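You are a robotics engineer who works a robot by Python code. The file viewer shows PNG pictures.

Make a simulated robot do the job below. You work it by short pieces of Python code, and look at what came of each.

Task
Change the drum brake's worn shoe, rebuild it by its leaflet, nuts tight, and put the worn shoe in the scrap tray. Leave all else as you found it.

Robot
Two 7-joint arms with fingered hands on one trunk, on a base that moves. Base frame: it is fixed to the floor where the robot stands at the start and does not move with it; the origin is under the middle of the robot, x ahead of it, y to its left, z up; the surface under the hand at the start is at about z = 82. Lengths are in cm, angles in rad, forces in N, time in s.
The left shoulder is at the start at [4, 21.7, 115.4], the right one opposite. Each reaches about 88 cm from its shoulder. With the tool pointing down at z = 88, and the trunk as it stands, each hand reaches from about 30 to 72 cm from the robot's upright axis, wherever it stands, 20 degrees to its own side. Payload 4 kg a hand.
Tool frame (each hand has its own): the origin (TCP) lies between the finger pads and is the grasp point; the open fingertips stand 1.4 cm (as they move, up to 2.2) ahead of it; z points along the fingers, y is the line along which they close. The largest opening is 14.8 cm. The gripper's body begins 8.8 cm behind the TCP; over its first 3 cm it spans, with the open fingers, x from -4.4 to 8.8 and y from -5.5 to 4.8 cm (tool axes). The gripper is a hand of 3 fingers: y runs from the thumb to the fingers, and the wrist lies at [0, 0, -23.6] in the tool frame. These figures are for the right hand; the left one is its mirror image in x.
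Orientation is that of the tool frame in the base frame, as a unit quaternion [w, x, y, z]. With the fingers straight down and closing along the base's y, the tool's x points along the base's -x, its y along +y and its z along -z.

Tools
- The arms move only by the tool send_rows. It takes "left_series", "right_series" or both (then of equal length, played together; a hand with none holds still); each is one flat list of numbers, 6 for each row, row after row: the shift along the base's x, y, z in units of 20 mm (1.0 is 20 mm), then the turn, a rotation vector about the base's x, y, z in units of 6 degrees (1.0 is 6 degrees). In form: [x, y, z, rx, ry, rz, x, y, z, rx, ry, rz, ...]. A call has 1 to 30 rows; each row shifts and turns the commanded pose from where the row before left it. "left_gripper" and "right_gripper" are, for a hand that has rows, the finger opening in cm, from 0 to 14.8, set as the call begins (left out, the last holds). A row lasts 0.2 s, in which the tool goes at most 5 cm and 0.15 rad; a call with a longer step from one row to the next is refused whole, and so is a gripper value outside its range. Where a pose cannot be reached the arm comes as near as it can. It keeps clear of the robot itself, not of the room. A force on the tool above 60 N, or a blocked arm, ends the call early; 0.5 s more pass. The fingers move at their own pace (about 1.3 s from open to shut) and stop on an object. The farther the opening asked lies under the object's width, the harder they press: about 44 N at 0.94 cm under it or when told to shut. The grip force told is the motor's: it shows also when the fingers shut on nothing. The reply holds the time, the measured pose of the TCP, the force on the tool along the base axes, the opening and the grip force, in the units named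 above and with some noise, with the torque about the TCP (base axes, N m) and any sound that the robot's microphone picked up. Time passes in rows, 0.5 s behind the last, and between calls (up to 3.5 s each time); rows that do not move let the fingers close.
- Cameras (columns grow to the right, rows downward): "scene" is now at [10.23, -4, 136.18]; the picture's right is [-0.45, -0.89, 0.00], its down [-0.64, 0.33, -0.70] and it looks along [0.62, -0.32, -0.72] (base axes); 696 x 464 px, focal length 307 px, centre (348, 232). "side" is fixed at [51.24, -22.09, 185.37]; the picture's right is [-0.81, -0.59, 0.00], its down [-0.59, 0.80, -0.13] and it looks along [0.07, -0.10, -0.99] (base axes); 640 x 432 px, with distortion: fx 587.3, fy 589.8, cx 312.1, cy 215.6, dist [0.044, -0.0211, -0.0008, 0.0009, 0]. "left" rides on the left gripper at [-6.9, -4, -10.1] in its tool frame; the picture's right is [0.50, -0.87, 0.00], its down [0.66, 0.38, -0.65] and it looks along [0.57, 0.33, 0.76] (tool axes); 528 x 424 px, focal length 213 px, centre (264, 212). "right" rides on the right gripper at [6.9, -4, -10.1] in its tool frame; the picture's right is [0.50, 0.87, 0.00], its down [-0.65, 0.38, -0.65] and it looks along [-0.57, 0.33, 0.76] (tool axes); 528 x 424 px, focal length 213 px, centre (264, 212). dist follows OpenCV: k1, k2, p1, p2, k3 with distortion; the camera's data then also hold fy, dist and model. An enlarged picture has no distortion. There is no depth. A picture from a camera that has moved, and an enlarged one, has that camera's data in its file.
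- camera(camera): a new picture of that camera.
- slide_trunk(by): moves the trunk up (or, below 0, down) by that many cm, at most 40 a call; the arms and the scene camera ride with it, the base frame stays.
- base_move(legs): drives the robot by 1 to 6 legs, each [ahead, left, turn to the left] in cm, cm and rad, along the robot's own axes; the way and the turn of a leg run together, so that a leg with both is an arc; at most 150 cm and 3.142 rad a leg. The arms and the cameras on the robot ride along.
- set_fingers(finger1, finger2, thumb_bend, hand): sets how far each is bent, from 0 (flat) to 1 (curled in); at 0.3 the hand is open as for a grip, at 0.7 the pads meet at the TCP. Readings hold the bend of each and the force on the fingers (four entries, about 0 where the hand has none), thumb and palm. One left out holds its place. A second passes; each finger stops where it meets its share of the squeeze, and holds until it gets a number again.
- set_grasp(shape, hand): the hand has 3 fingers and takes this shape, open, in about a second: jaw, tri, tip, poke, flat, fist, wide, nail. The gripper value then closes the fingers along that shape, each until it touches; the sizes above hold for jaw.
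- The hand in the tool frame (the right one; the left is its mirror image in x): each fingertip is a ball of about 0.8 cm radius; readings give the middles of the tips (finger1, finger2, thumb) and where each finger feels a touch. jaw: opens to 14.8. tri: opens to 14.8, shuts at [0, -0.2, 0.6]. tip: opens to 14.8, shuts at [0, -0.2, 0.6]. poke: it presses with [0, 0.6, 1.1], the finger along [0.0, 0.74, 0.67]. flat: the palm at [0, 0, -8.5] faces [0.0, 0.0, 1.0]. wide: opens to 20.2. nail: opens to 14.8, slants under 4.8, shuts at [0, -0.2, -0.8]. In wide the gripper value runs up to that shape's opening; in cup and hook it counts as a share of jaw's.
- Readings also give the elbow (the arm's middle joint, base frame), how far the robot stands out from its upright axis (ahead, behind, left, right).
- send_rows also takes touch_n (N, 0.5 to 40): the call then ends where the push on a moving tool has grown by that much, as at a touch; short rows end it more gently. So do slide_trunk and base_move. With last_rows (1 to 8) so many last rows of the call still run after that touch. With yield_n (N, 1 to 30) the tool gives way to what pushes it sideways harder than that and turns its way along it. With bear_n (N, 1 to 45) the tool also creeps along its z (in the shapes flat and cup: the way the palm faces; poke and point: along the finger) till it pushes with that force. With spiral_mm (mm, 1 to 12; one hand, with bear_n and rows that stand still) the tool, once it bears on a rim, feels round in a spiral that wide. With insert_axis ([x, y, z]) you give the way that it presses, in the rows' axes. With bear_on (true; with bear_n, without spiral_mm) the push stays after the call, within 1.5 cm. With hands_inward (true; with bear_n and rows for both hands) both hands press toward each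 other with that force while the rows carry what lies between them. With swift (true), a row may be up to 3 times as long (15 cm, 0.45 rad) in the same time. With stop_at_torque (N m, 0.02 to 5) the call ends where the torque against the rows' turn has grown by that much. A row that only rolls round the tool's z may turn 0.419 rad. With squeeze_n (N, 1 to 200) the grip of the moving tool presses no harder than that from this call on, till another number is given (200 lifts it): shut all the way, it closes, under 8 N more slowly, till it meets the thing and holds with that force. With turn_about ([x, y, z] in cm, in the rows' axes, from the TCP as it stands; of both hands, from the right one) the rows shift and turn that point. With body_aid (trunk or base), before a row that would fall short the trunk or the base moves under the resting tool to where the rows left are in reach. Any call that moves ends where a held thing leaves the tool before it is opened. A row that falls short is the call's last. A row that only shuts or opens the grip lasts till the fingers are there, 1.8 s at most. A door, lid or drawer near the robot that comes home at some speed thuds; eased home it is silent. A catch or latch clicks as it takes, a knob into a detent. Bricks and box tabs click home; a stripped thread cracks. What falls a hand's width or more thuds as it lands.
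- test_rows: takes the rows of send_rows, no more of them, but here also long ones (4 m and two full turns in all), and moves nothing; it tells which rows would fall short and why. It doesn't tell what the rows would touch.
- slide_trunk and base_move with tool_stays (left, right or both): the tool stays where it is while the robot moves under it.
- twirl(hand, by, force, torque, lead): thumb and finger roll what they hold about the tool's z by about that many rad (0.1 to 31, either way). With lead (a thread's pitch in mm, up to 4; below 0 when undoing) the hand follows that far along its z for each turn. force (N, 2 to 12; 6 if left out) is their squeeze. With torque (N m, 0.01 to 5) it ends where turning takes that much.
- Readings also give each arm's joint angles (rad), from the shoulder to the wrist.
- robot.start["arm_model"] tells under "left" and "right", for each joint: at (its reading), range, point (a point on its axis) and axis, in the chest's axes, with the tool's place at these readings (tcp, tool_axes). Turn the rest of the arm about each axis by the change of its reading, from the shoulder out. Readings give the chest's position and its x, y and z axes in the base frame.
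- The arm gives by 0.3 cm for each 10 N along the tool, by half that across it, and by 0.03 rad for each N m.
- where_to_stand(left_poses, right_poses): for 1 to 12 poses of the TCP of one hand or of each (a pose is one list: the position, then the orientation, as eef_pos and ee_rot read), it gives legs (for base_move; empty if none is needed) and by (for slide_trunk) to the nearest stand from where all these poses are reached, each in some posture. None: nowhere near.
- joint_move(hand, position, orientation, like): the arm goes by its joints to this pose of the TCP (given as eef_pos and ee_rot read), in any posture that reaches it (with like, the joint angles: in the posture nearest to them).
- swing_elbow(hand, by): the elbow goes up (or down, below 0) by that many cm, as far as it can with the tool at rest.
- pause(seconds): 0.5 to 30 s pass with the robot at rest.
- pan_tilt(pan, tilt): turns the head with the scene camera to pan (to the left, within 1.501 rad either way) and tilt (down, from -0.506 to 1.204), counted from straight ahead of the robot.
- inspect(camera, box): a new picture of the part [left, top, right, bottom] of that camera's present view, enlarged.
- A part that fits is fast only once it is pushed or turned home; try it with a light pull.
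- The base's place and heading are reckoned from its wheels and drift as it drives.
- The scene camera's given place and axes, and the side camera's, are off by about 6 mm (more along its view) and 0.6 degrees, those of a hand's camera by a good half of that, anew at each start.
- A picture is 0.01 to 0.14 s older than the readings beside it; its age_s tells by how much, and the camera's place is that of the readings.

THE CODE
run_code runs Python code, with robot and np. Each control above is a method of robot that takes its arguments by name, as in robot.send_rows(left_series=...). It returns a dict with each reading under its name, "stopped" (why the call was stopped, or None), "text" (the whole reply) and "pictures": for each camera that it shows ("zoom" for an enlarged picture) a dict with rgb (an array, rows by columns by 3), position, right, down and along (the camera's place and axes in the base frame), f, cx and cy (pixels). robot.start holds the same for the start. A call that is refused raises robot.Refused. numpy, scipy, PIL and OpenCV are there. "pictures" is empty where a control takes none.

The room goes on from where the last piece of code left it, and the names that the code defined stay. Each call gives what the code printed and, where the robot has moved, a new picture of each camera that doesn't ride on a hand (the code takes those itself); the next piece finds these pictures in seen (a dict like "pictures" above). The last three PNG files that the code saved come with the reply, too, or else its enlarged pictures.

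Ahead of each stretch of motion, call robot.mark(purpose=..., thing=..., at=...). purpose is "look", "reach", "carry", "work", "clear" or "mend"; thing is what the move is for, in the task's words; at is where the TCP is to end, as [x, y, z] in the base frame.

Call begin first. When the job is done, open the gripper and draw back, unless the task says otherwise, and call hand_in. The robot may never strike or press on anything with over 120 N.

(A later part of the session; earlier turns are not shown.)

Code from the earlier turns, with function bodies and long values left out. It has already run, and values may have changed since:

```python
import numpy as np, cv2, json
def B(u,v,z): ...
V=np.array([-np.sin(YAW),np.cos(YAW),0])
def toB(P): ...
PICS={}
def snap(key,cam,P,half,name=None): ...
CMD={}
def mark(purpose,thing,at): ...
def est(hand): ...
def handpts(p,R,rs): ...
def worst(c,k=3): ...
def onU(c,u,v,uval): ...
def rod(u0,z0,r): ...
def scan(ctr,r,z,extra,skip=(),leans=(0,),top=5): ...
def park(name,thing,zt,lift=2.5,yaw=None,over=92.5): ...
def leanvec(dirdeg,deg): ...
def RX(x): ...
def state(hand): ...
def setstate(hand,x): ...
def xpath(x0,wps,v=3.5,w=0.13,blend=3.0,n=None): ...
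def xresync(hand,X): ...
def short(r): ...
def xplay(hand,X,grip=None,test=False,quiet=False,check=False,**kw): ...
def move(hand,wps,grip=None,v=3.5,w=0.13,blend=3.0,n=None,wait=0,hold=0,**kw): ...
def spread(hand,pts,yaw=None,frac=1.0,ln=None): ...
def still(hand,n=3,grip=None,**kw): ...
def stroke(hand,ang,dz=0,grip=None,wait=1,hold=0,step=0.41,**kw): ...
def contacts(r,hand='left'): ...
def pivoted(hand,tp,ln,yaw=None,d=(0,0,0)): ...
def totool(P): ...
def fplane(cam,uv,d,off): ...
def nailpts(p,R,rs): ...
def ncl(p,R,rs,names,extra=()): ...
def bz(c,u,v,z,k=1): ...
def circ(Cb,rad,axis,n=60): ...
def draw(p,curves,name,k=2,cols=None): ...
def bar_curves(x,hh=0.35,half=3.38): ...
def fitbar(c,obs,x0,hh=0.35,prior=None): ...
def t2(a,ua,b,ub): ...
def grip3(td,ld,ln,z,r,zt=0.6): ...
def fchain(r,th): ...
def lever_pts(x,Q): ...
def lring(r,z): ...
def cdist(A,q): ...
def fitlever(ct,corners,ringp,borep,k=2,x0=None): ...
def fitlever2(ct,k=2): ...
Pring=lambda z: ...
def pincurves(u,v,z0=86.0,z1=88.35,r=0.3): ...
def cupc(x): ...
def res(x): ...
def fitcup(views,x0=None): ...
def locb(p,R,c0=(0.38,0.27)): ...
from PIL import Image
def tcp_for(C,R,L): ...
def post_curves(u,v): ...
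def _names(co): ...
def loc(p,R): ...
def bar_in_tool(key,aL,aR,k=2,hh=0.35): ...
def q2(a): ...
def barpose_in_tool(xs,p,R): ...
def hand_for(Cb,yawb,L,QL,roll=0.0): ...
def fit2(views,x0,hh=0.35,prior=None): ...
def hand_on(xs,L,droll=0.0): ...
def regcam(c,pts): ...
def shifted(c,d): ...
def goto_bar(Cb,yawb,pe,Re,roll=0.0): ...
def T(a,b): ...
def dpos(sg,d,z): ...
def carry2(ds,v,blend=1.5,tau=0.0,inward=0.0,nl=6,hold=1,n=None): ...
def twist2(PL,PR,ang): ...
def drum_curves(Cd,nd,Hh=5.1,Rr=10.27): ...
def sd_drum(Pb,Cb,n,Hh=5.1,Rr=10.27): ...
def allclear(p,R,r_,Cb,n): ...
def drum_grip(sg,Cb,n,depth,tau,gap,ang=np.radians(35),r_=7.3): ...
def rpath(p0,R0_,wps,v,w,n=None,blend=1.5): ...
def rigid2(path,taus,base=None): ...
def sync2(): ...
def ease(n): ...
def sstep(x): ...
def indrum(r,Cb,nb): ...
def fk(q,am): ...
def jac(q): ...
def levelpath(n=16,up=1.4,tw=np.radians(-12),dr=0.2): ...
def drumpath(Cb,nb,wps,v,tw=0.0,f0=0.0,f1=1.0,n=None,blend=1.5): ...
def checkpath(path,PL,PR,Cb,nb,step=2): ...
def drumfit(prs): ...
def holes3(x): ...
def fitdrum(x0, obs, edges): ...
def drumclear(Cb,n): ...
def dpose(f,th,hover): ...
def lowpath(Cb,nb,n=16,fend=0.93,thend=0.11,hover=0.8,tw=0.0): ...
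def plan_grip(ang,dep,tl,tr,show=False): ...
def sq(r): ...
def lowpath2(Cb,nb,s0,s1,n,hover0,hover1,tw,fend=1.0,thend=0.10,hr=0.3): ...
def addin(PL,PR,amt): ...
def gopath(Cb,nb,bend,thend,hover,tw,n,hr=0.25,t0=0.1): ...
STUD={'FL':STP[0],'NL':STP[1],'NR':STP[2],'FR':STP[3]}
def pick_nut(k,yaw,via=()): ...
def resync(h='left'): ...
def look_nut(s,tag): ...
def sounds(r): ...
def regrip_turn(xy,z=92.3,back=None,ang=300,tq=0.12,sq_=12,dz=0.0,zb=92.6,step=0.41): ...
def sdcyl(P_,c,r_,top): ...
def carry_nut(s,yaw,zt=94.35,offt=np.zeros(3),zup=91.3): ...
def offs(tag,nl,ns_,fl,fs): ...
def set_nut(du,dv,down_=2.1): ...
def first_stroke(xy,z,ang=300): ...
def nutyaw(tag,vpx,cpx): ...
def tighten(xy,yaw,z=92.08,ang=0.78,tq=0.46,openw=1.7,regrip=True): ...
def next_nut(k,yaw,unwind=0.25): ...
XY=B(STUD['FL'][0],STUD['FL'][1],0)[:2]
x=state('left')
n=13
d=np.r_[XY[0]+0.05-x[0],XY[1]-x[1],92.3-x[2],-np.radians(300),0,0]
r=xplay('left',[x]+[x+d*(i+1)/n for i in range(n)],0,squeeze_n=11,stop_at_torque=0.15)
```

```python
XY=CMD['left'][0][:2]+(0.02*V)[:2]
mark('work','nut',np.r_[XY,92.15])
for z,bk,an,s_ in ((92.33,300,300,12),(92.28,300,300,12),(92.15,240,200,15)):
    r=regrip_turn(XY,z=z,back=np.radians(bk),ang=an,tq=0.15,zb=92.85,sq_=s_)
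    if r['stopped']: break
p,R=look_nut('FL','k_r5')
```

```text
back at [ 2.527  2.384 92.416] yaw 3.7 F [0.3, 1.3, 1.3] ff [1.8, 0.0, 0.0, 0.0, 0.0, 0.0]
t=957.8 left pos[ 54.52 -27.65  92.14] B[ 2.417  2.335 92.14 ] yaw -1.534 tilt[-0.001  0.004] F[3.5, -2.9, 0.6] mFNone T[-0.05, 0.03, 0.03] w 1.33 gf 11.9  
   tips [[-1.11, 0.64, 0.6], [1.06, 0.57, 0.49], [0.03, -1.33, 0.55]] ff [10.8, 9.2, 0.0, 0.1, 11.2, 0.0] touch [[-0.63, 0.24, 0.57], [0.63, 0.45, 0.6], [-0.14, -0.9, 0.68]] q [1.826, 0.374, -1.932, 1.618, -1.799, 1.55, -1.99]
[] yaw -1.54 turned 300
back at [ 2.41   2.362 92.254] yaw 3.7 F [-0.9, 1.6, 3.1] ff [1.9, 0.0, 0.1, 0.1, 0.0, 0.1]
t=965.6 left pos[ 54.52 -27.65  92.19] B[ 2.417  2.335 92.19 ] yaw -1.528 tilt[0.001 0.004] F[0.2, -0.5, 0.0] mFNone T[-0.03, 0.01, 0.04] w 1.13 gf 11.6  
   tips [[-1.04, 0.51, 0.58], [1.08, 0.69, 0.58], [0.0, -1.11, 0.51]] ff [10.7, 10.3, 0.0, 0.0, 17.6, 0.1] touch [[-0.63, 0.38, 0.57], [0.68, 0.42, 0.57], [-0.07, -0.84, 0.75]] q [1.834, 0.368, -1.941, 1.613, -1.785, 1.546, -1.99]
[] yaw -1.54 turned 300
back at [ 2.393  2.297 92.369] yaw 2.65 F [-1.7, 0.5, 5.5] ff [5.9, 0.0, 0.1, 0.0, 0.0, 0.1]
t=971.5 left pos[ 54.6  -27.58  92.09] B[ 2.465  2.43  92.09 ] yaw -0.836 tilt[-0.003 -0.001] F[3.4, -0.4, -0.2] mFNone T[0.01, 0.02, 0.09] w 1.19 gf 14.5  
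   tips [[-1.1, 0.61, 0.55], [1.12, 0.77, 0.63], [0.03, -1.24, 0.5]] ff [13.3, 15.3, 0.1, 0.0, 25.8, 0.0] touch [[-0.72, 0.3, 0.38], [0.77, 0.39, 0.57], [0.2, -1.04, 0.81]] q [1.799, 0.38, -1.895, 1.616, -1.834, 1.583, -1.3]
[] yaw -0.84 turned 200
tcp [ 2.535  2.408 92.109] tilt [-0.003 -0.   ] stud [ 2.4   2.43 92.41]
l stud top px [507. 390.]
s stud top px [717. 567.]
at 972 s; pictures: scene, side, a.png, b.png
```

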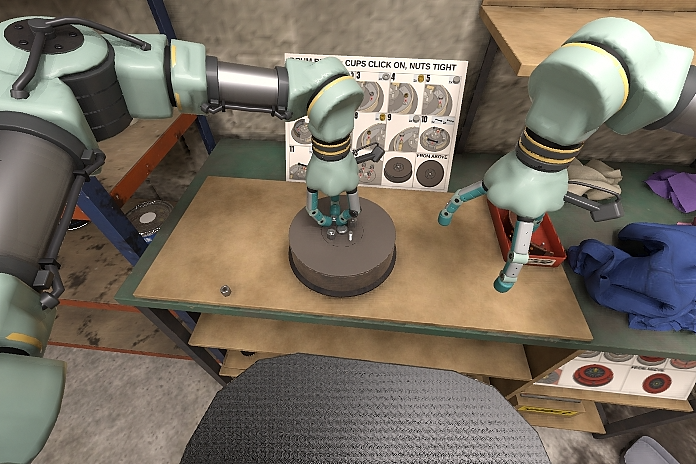

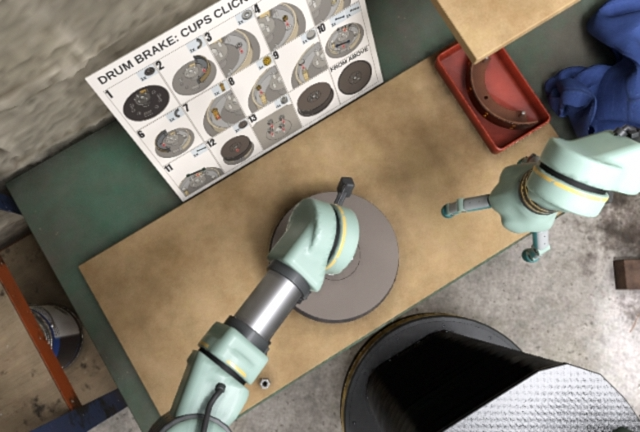

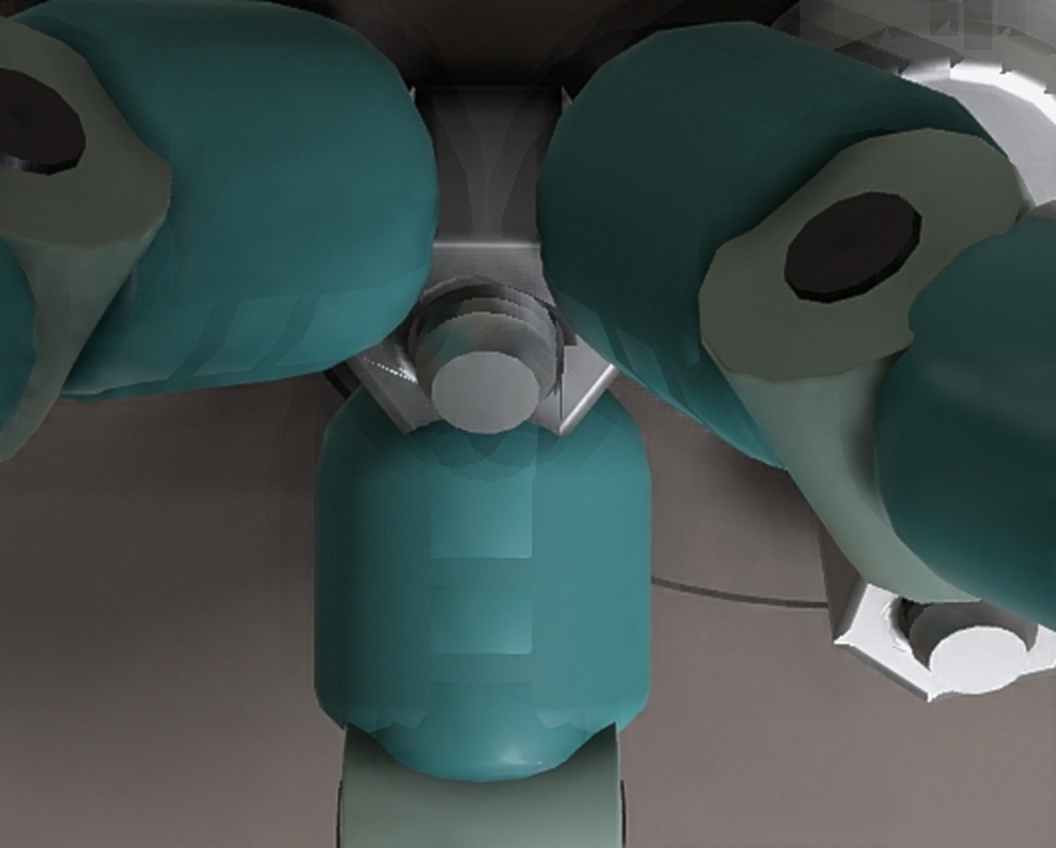

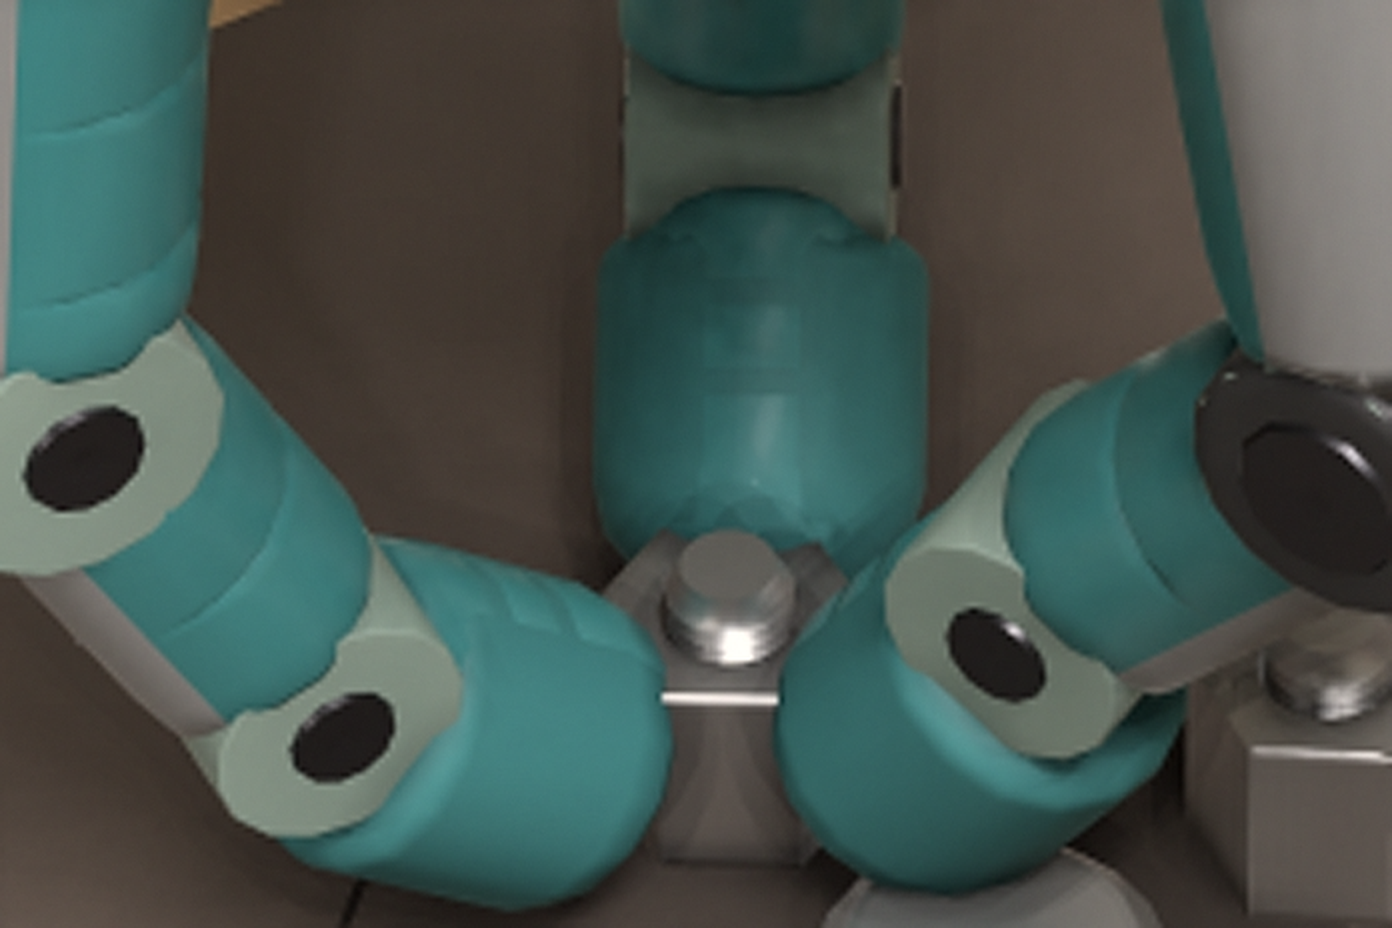

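```python
r=stroke('left',-np.radians(42),grip=0,wait=0,step=0.15,squeeze_n=21); print(sounds(r))
p,R=look_nut('FL','k_r6')
```

```text
t=973.2 left pos[ 54.57 -27.56  92.08] B[ 2.43   2.437 92.08 ] yaw -1.568 tilt[-0.003  0.003] F[1.9, -0.8, 0.0] mFNone T[-0.05, -0.01, 0.12] w 1.19 gf 21.5  
   tips [[-0.96, 0.69, 0.51], [1.13, 0.6, 0.53], [0.03, -1.24, 0.5]] ff [18.6, 21.1, 0.1, 0.1, 34.0, 0.1] touch [[-0.69, 0.45, 0.45], [0.72, 0.36, 0.59], [-0.15, -0.95, 0.75]] q [1.829, 0.37, -1.943, 1.616, -1.787, 1.539, -2.023]
[]
tcp [ 2.515  2.406 92.108] tilt [-0.004  0.003] stud [ 2.4   2.43 92.41]
l stud top px [499. 389.]
s stud top px [716. 567.]
at 973 s; pictures: scene, side, a.png, b.png
```

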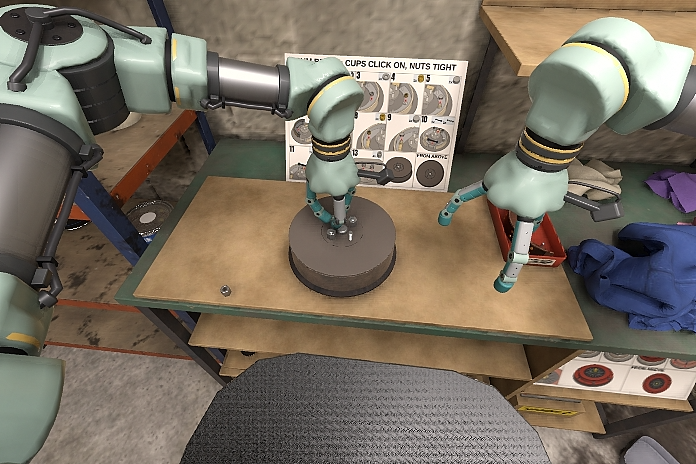

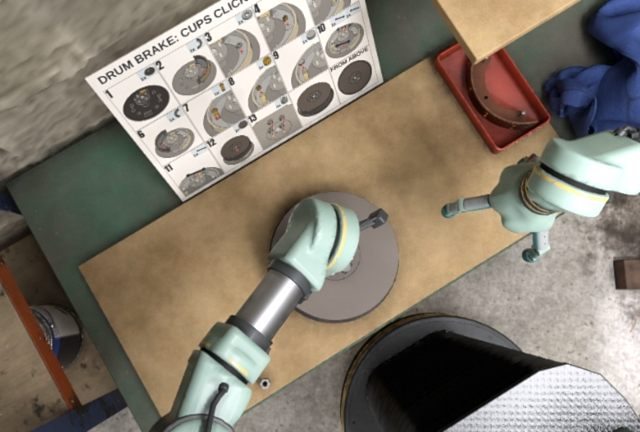

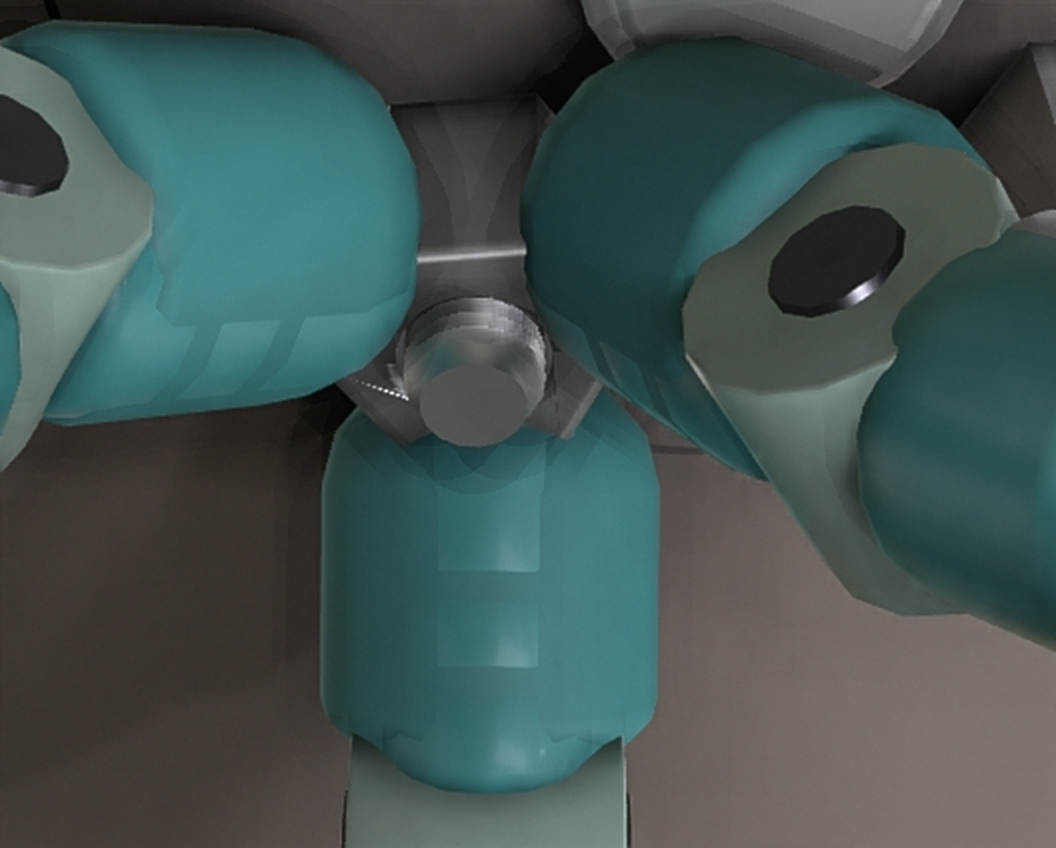

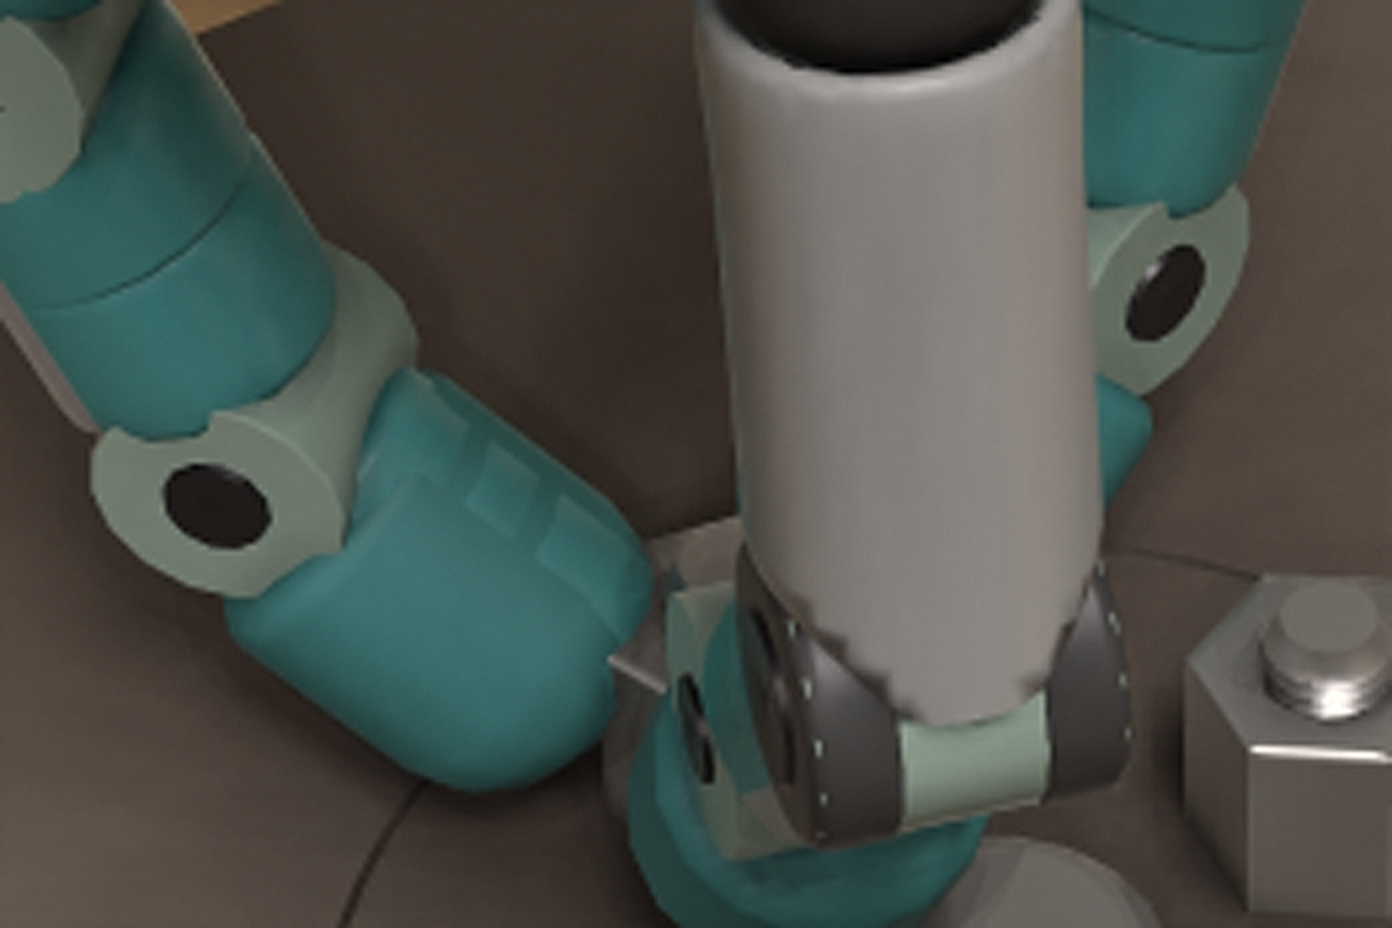

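```python
r=stroke('left',-0.27,grip=0,wait=0,step=0.09,squeeze_n=28)
r=stroke('left',-0.27,grip=0,wait=0,step=0.07,squeeze_n=39); print(sounds(r))
p,R=look_nut('FL','k_r7')
```

```text
t=974.4 left pos[ 54.45 -27.72  92.  ] B[ 2.379  2.244 92.   ] yaw -1.832 tilt[-0.002  0.009] F[0.2, -3.8, 0.4] mFNone T[0.01, -0.04, 0.16] w 1.19 gf 28.1  
   tips [[-0.91, 0.78, 0.35], [1.25, 0.38, 0.64], [0.03, -1.24, 0.5]] ff [24.0, 28.6, 0.1, 0.1, 26.8, 0.0] touch [[-0.57, 0.38, 0.46], [0.75, 0.32, 0.57], [0.11, -0.75, 0.51]] q [1.838, 0.363, -1.958, 1.613, -1.77, 1.527, -2.288]
t=976.0 left pos[ 54.4  -27.72  91.97] B[ 2.333  2.225 91.97 ] yaw -2.103 tilt[0.    0.007] F[-1.2, -3.1, -0.5] mFNone T[0.05, -0.03, 0.27] w 1.25 gf 39.2  
   tips [[-0.87, 0.75, 0.44], [1.25, 0.38, 0.64], [-0.01, -1.05, 0.43]] ff [34.5, 40.7, 0.1, 0.0, 40.0, 0.0] touch [[-0.45, 0.5, 0.38], [0.71, 0.32, 0.53], [0.1, -0.67, 0.41]] q [1.847, 0.361, -1.972, 1.616, -1.759, 1.51, -2.55]
[]
tcp [ 2.43   2.308 91.986] tilt [0.    0.007] stud [ 2.4   2.43 92.41]
l stud top px [507. 413.]
s stud top px [709. 565.]
at 976 s; pictures: scene, side, a.png, b.png
```

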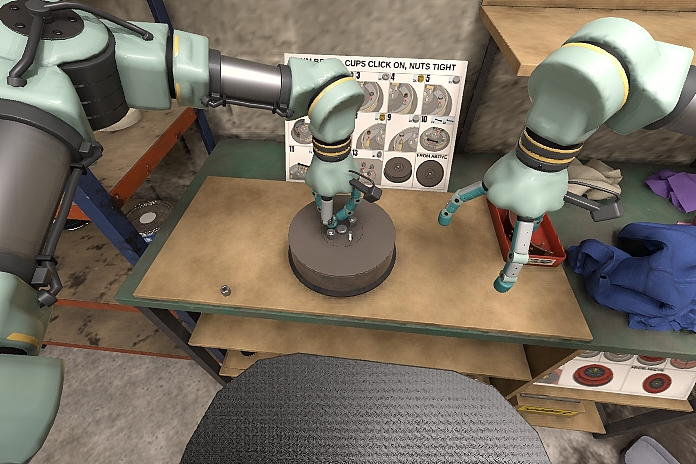

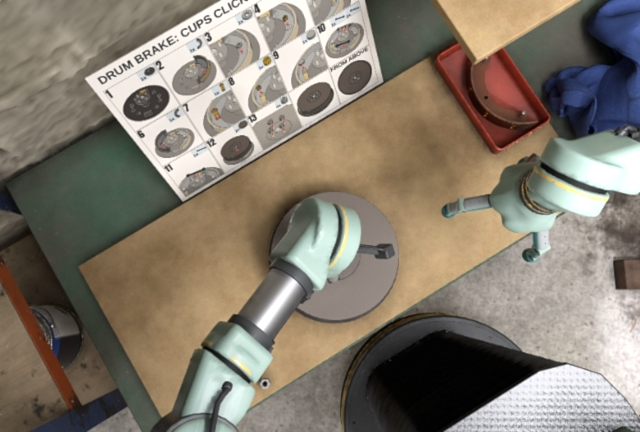

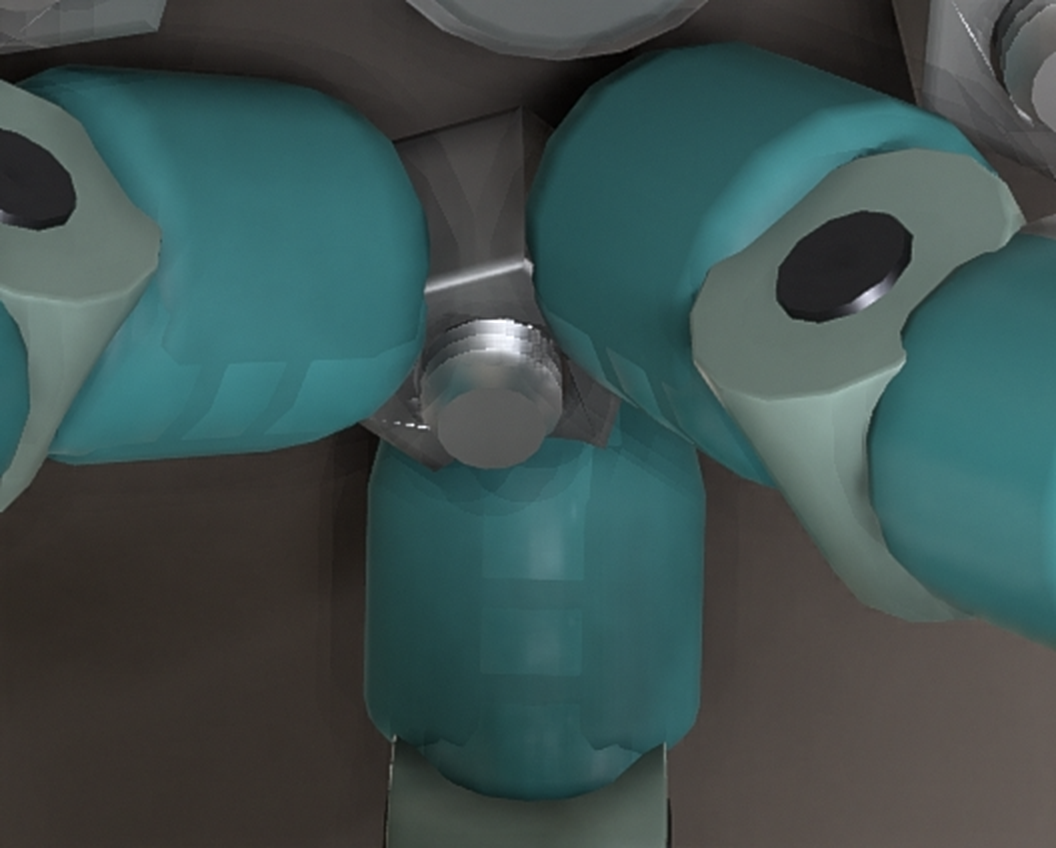

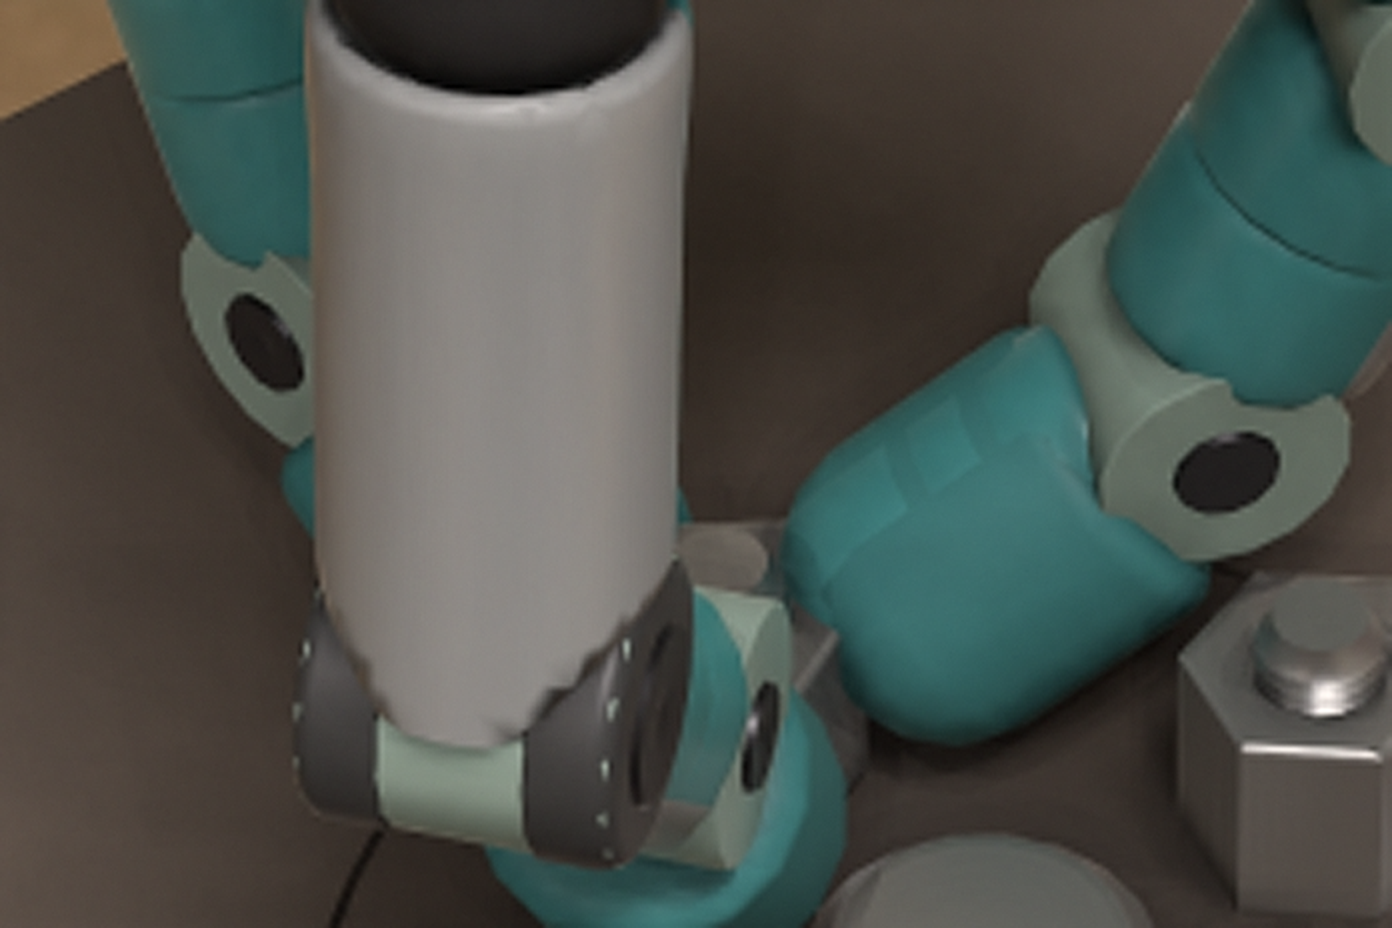

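```python
r=stroke('left',-0.17,grip=0,wait=0,hold=1,step=0.06,squeeze_n=44); print(sounds(r))
p,R=look_nut('FL','k_r8')
```

```text
t=977.5 left pos[ 54.54 -27.69  91.83] B[ 2.451  2.306 91.83 ] yaw -2.272 tilt[-0.001  0.002] F[0.2, -3.0, 0.5] mFNone T[0.06, -0.04, 0.35] w 1.21 gf 44.1  
   tips [[-0.87, 0.75, 0.44], [1.22, 0.35, 0.45], [-0.01, -1.05, 0.43]] ff [42.1, 46.6, 0.0, 0.0, 45.3, 0.0] touch [[-0.68, 0.44, 0.34], [0.79, 0.32, 0.51], [0.15, -0.71, 0.39]] q [1.85, 0.363, -1.979, 1.62, -1.751, 1.499, -2.716]
[]
tcp [ 2.485  2.331 91.903] tilt [-0.002  0.002] stud [ 2.4   2.43 92.41]
l stud top px [513. 407.]
s stud top px [711. 567.]
at 977 s; pictures: scene, side, a.png, b.png
```

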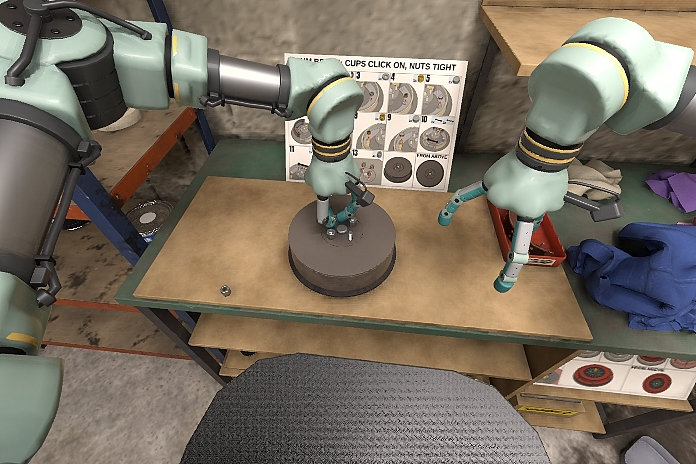

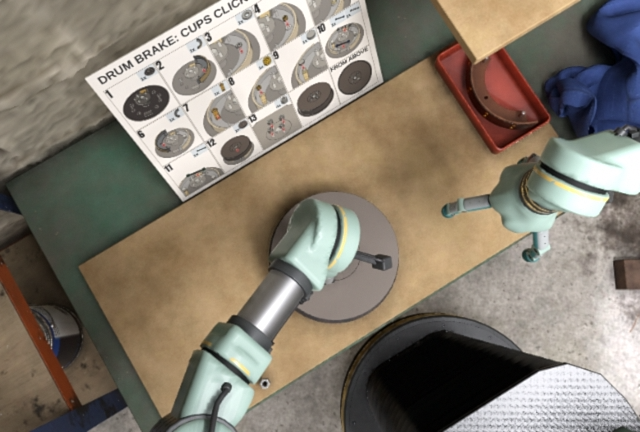

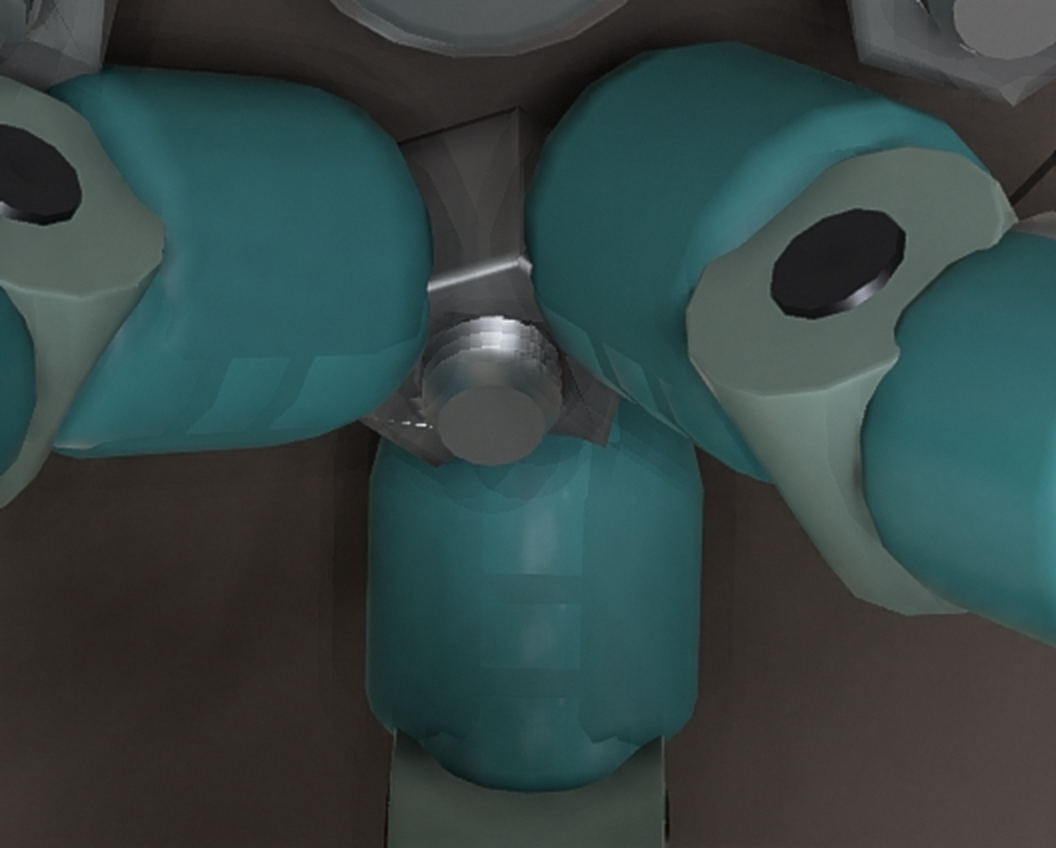

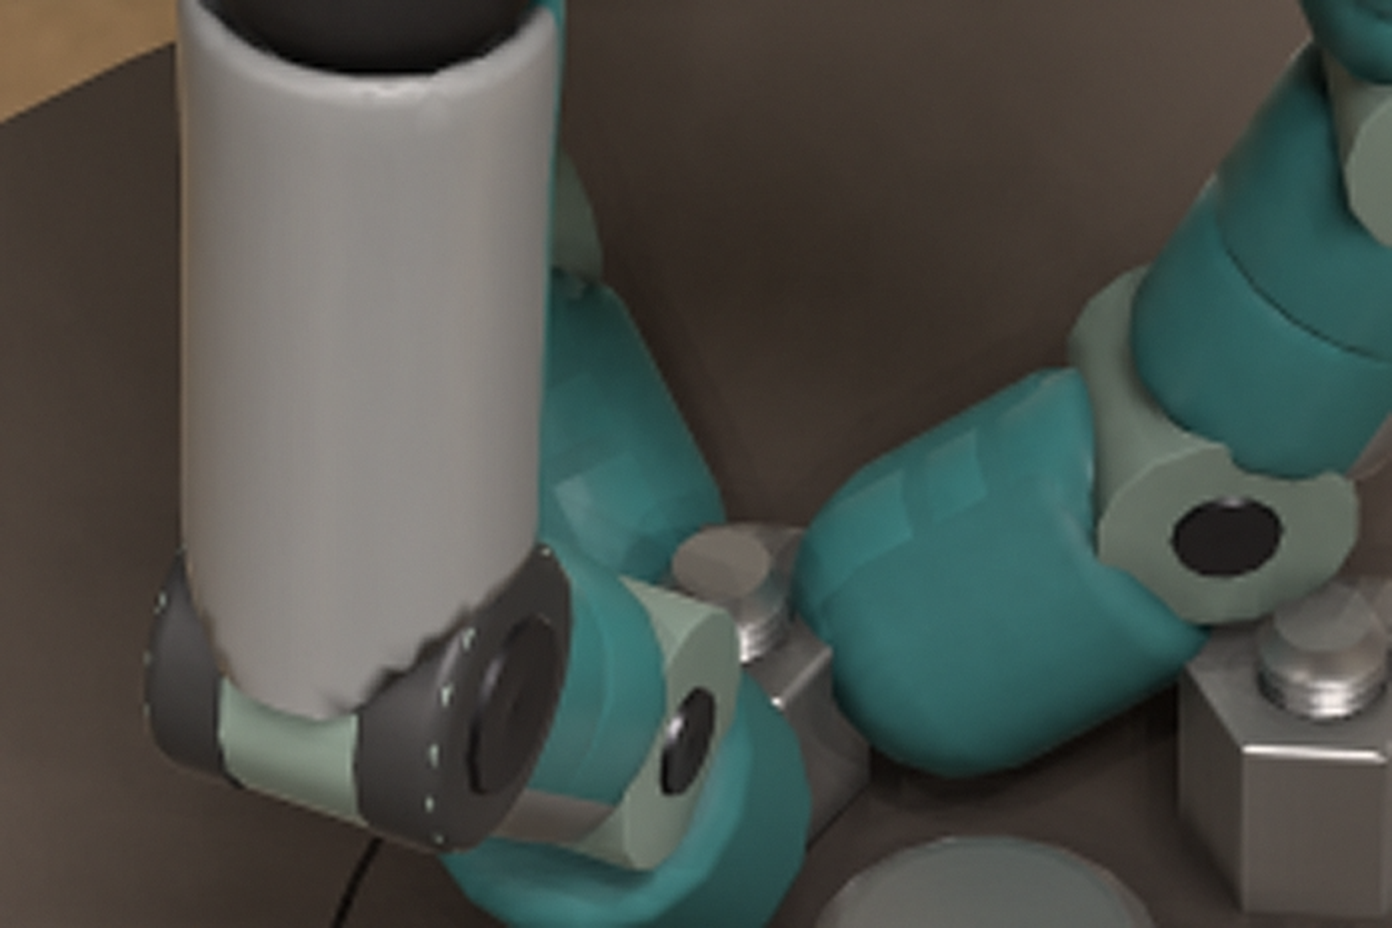

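```python
r=stroke('left',-0.13,grip=0,wait=0,hold=0,step=0.065,squeeze_n=44); print(sounds(r))
snap('k_r9','left',B(STUD['FL'][0],STUD['FL'][1],93.0),48,'c.png')
r=next_nut('B',0.638,unwind=0.2)
contacts(r)
p,R=est('left'); snap('k_f1','left',p-[0,0,0.5],60,'a.png'); snap('k_f2','scene',B(0.5,0.6,91.5),22)
im=Image.fromarray(PICS['k_f2']['rgb']); im.resize((im.width*2,im.height*2),Image.LANCZOS).save('b.png')
```

```text
t=978.6 left pos[ 54.55 -27.68  91.86] B[ 2.457  2.319 91.86 ] yaw -2.390 tilt[0.002 0.007] F[-0.4, -1.3, -0.1] mFNone T[-0.02, 0.02, 0.57] w 1.21 gf 44.4  
   tips [[-0.87, 0.75, 0.44], [1.22, 0.35, 0.45], [-0.08, -1.06, 0.47]] ff [47.5, 46.7, 0.1, 0.0, 47.4, 0.0] touch [[-0.65, 0.47, 0.38], [0.81, 0.33, 0.55], [0.2, -0.75, 0.55]] q [1.855, 0.36, -1.986, 1.623, -1.749, 1.494, -2.829]
[]
lifted [-0.1, 0.0, 0.5] None
24 rows; drum clearance 2.56
above [-11.238  21.423  86.539] tilt [ 0. -0.] w 2.63
t=988.6 left pos[48.85 -4.97 84.84] B[-11.393  21.198  84.84 ] yaw 0.637 tilt[0. 0.] F[0.8, 0.3, 0.0] mFNone T[-0.01, 0.01, 0.04] w 2.63 gf 0.1  
   tips [[-1.75, 0.94, 0.56], [1.83, 1.01, 0.56], [0.0, -2.08, 0.62]] ff [0.0, 0.0, 0.0, 0.1, 0.0, 0.1] touch None q [1.632, 1.03, -1.89, 2.229, -2.19, 1.6, 0.199]
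t=989.8 left pos[48.87 -4.95 84.83] B[-11.382  21.224  84.83 ] yaw 0.637 tilt[0. 0.] F[-0.4, 0.9, -0.5] mF[0.08, -0.15, 0.39] T[0.0, 0.03, -0.02] w 1.14 gf 9.7  
   tips [[-1.19, 0.66, 0.53], [1.1, 0.61, 0.55], [0.07, -1.2, 0.45]] ff [8.7, 8.9, 0.0, 0.0, 8.7, 0.0] touch [[-0.71, 0.44, 0.55], [0.63, 0.39, 0.6], [0.03, -0.64, 0.57]] q [1.632, 1.031, -1.89, 2.229, -2.19, 1.6, 0.197]
t 989.8 tcp [-11.382  21.224  84.83 ] mF [0.08, -0.15, 0.39] ff [8.7, 8.9, 0.0, 0.0, 8.7, 0.0] bend [0.67, 0.68, 0.67] w 1.14 
   tip [-11.326  22.584  84.3  ] touch [-11.388  22.059  84.28 ] dir [-0.062 -0.524 -0.02 ] below 2
   tip [-12.475  20.602  84.28 ] touch [-12.043  20.889  84.23 ] dir [ 0.432  0.287 -0.05 ] below 6
   tip [-10.394  20.54   84.38 ] touch [-10.851  20.865  84.26 ] dir [-0.457  0.326 -0.12 ] below 12
at 990 s; pictures: scene, side, c.png, a.png, b.png
```

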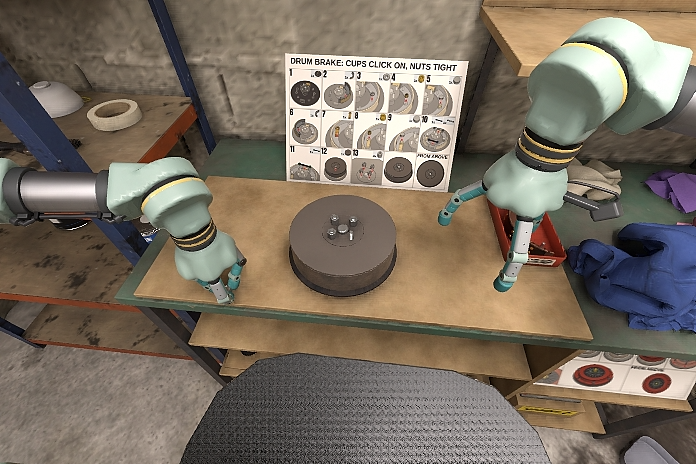

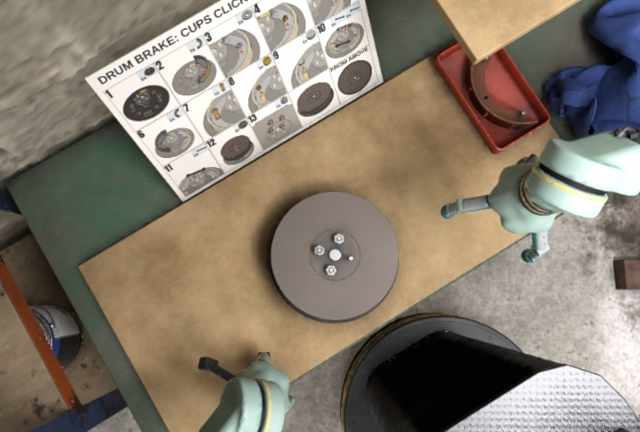

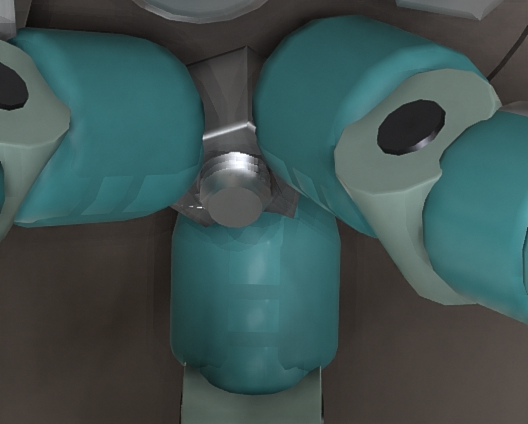

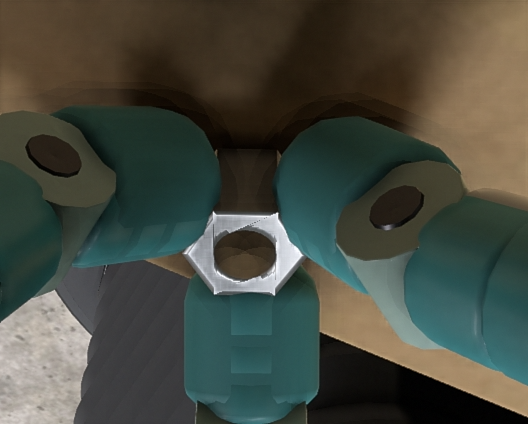

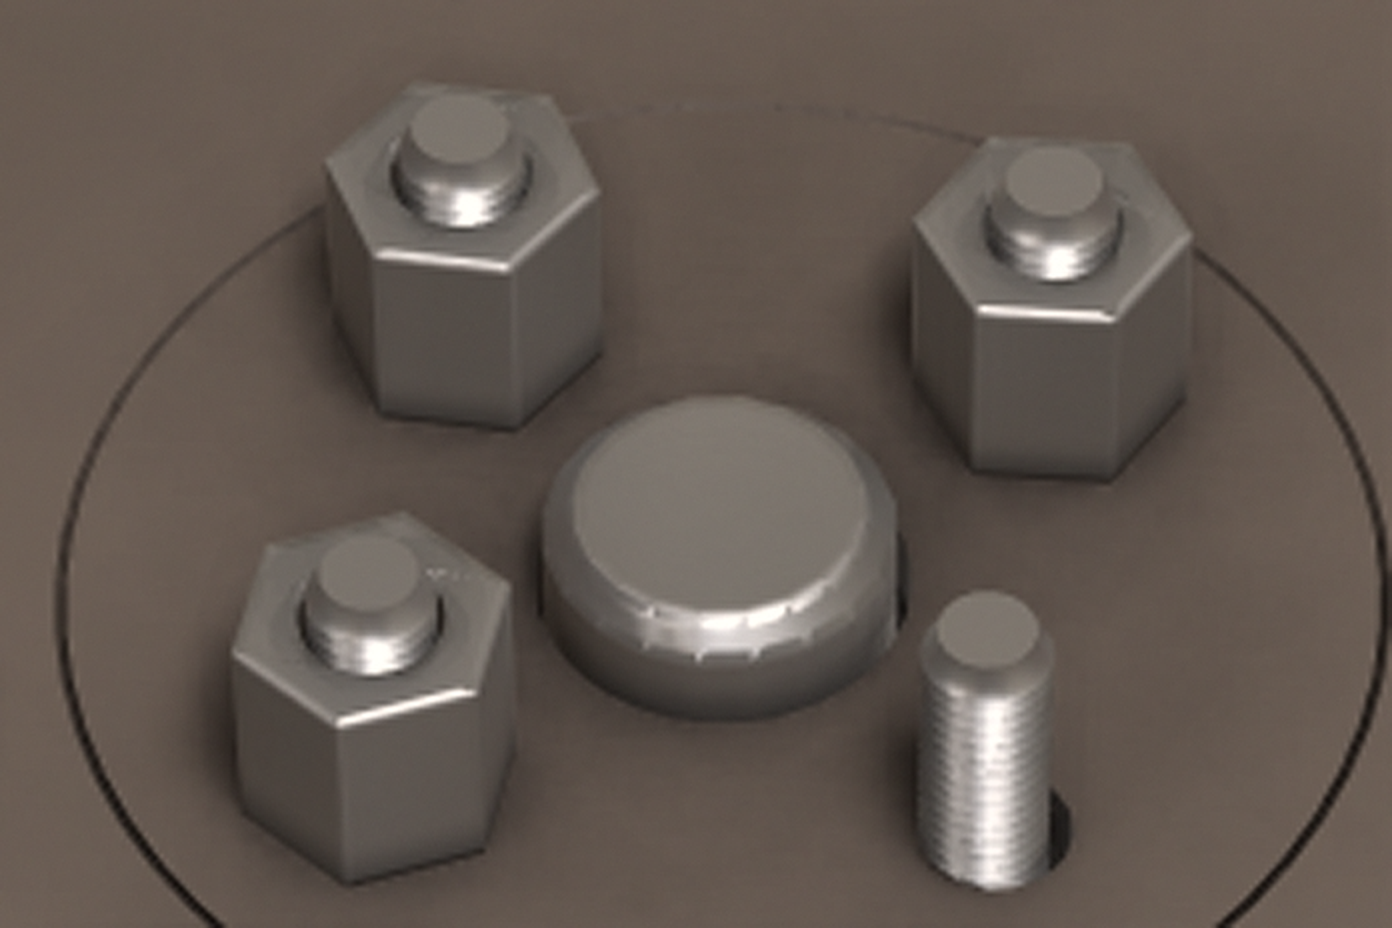

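```python
r=carry_nut('NR',3.55,zt=94.1,offt=np.array([0,0.04,0]),zup=88.5)
print(r['left_grip_width'], r['stopped'])
look_nut('NR','n4a')
```

```text
25 rows; drum clearance 2.2
t=995.9 left pos[ 49.8  -29.59  94.16] B[-1.221 -1.243 94.16 ] yaw -2.731 tilt[0. 0.] F[0.4, -0.1, 0.3] mFNone T[-0.01, 0.01, -0.01] w 1.14 gf 10.0  
   tips [[-1.19, 0.66, 0.53], [1.1, 0.61, 0.55], [0.07, -1.2, 0.45]] ff [8.6, 8.8, 0.0, 0.0, 8.8, 0.1] touch [[-0.69, 0.37, 0.47], [0.66, 0.36, 0.64], [-0.06, -0.66, 0.46]] q [1.534, 0.353, -1.417, 1.724, -2.316, 2.117, 3.019]
1.14 None
tcp [-1.24  -1.241 94.169] tilt [-0.001 -0.   ] stud [-1.31 -1.21 92.38]
l stud top px [523. 403.]
s stud top px [711. 552.]
at 996 s; pictures: scene, side, a.png, b.png
```

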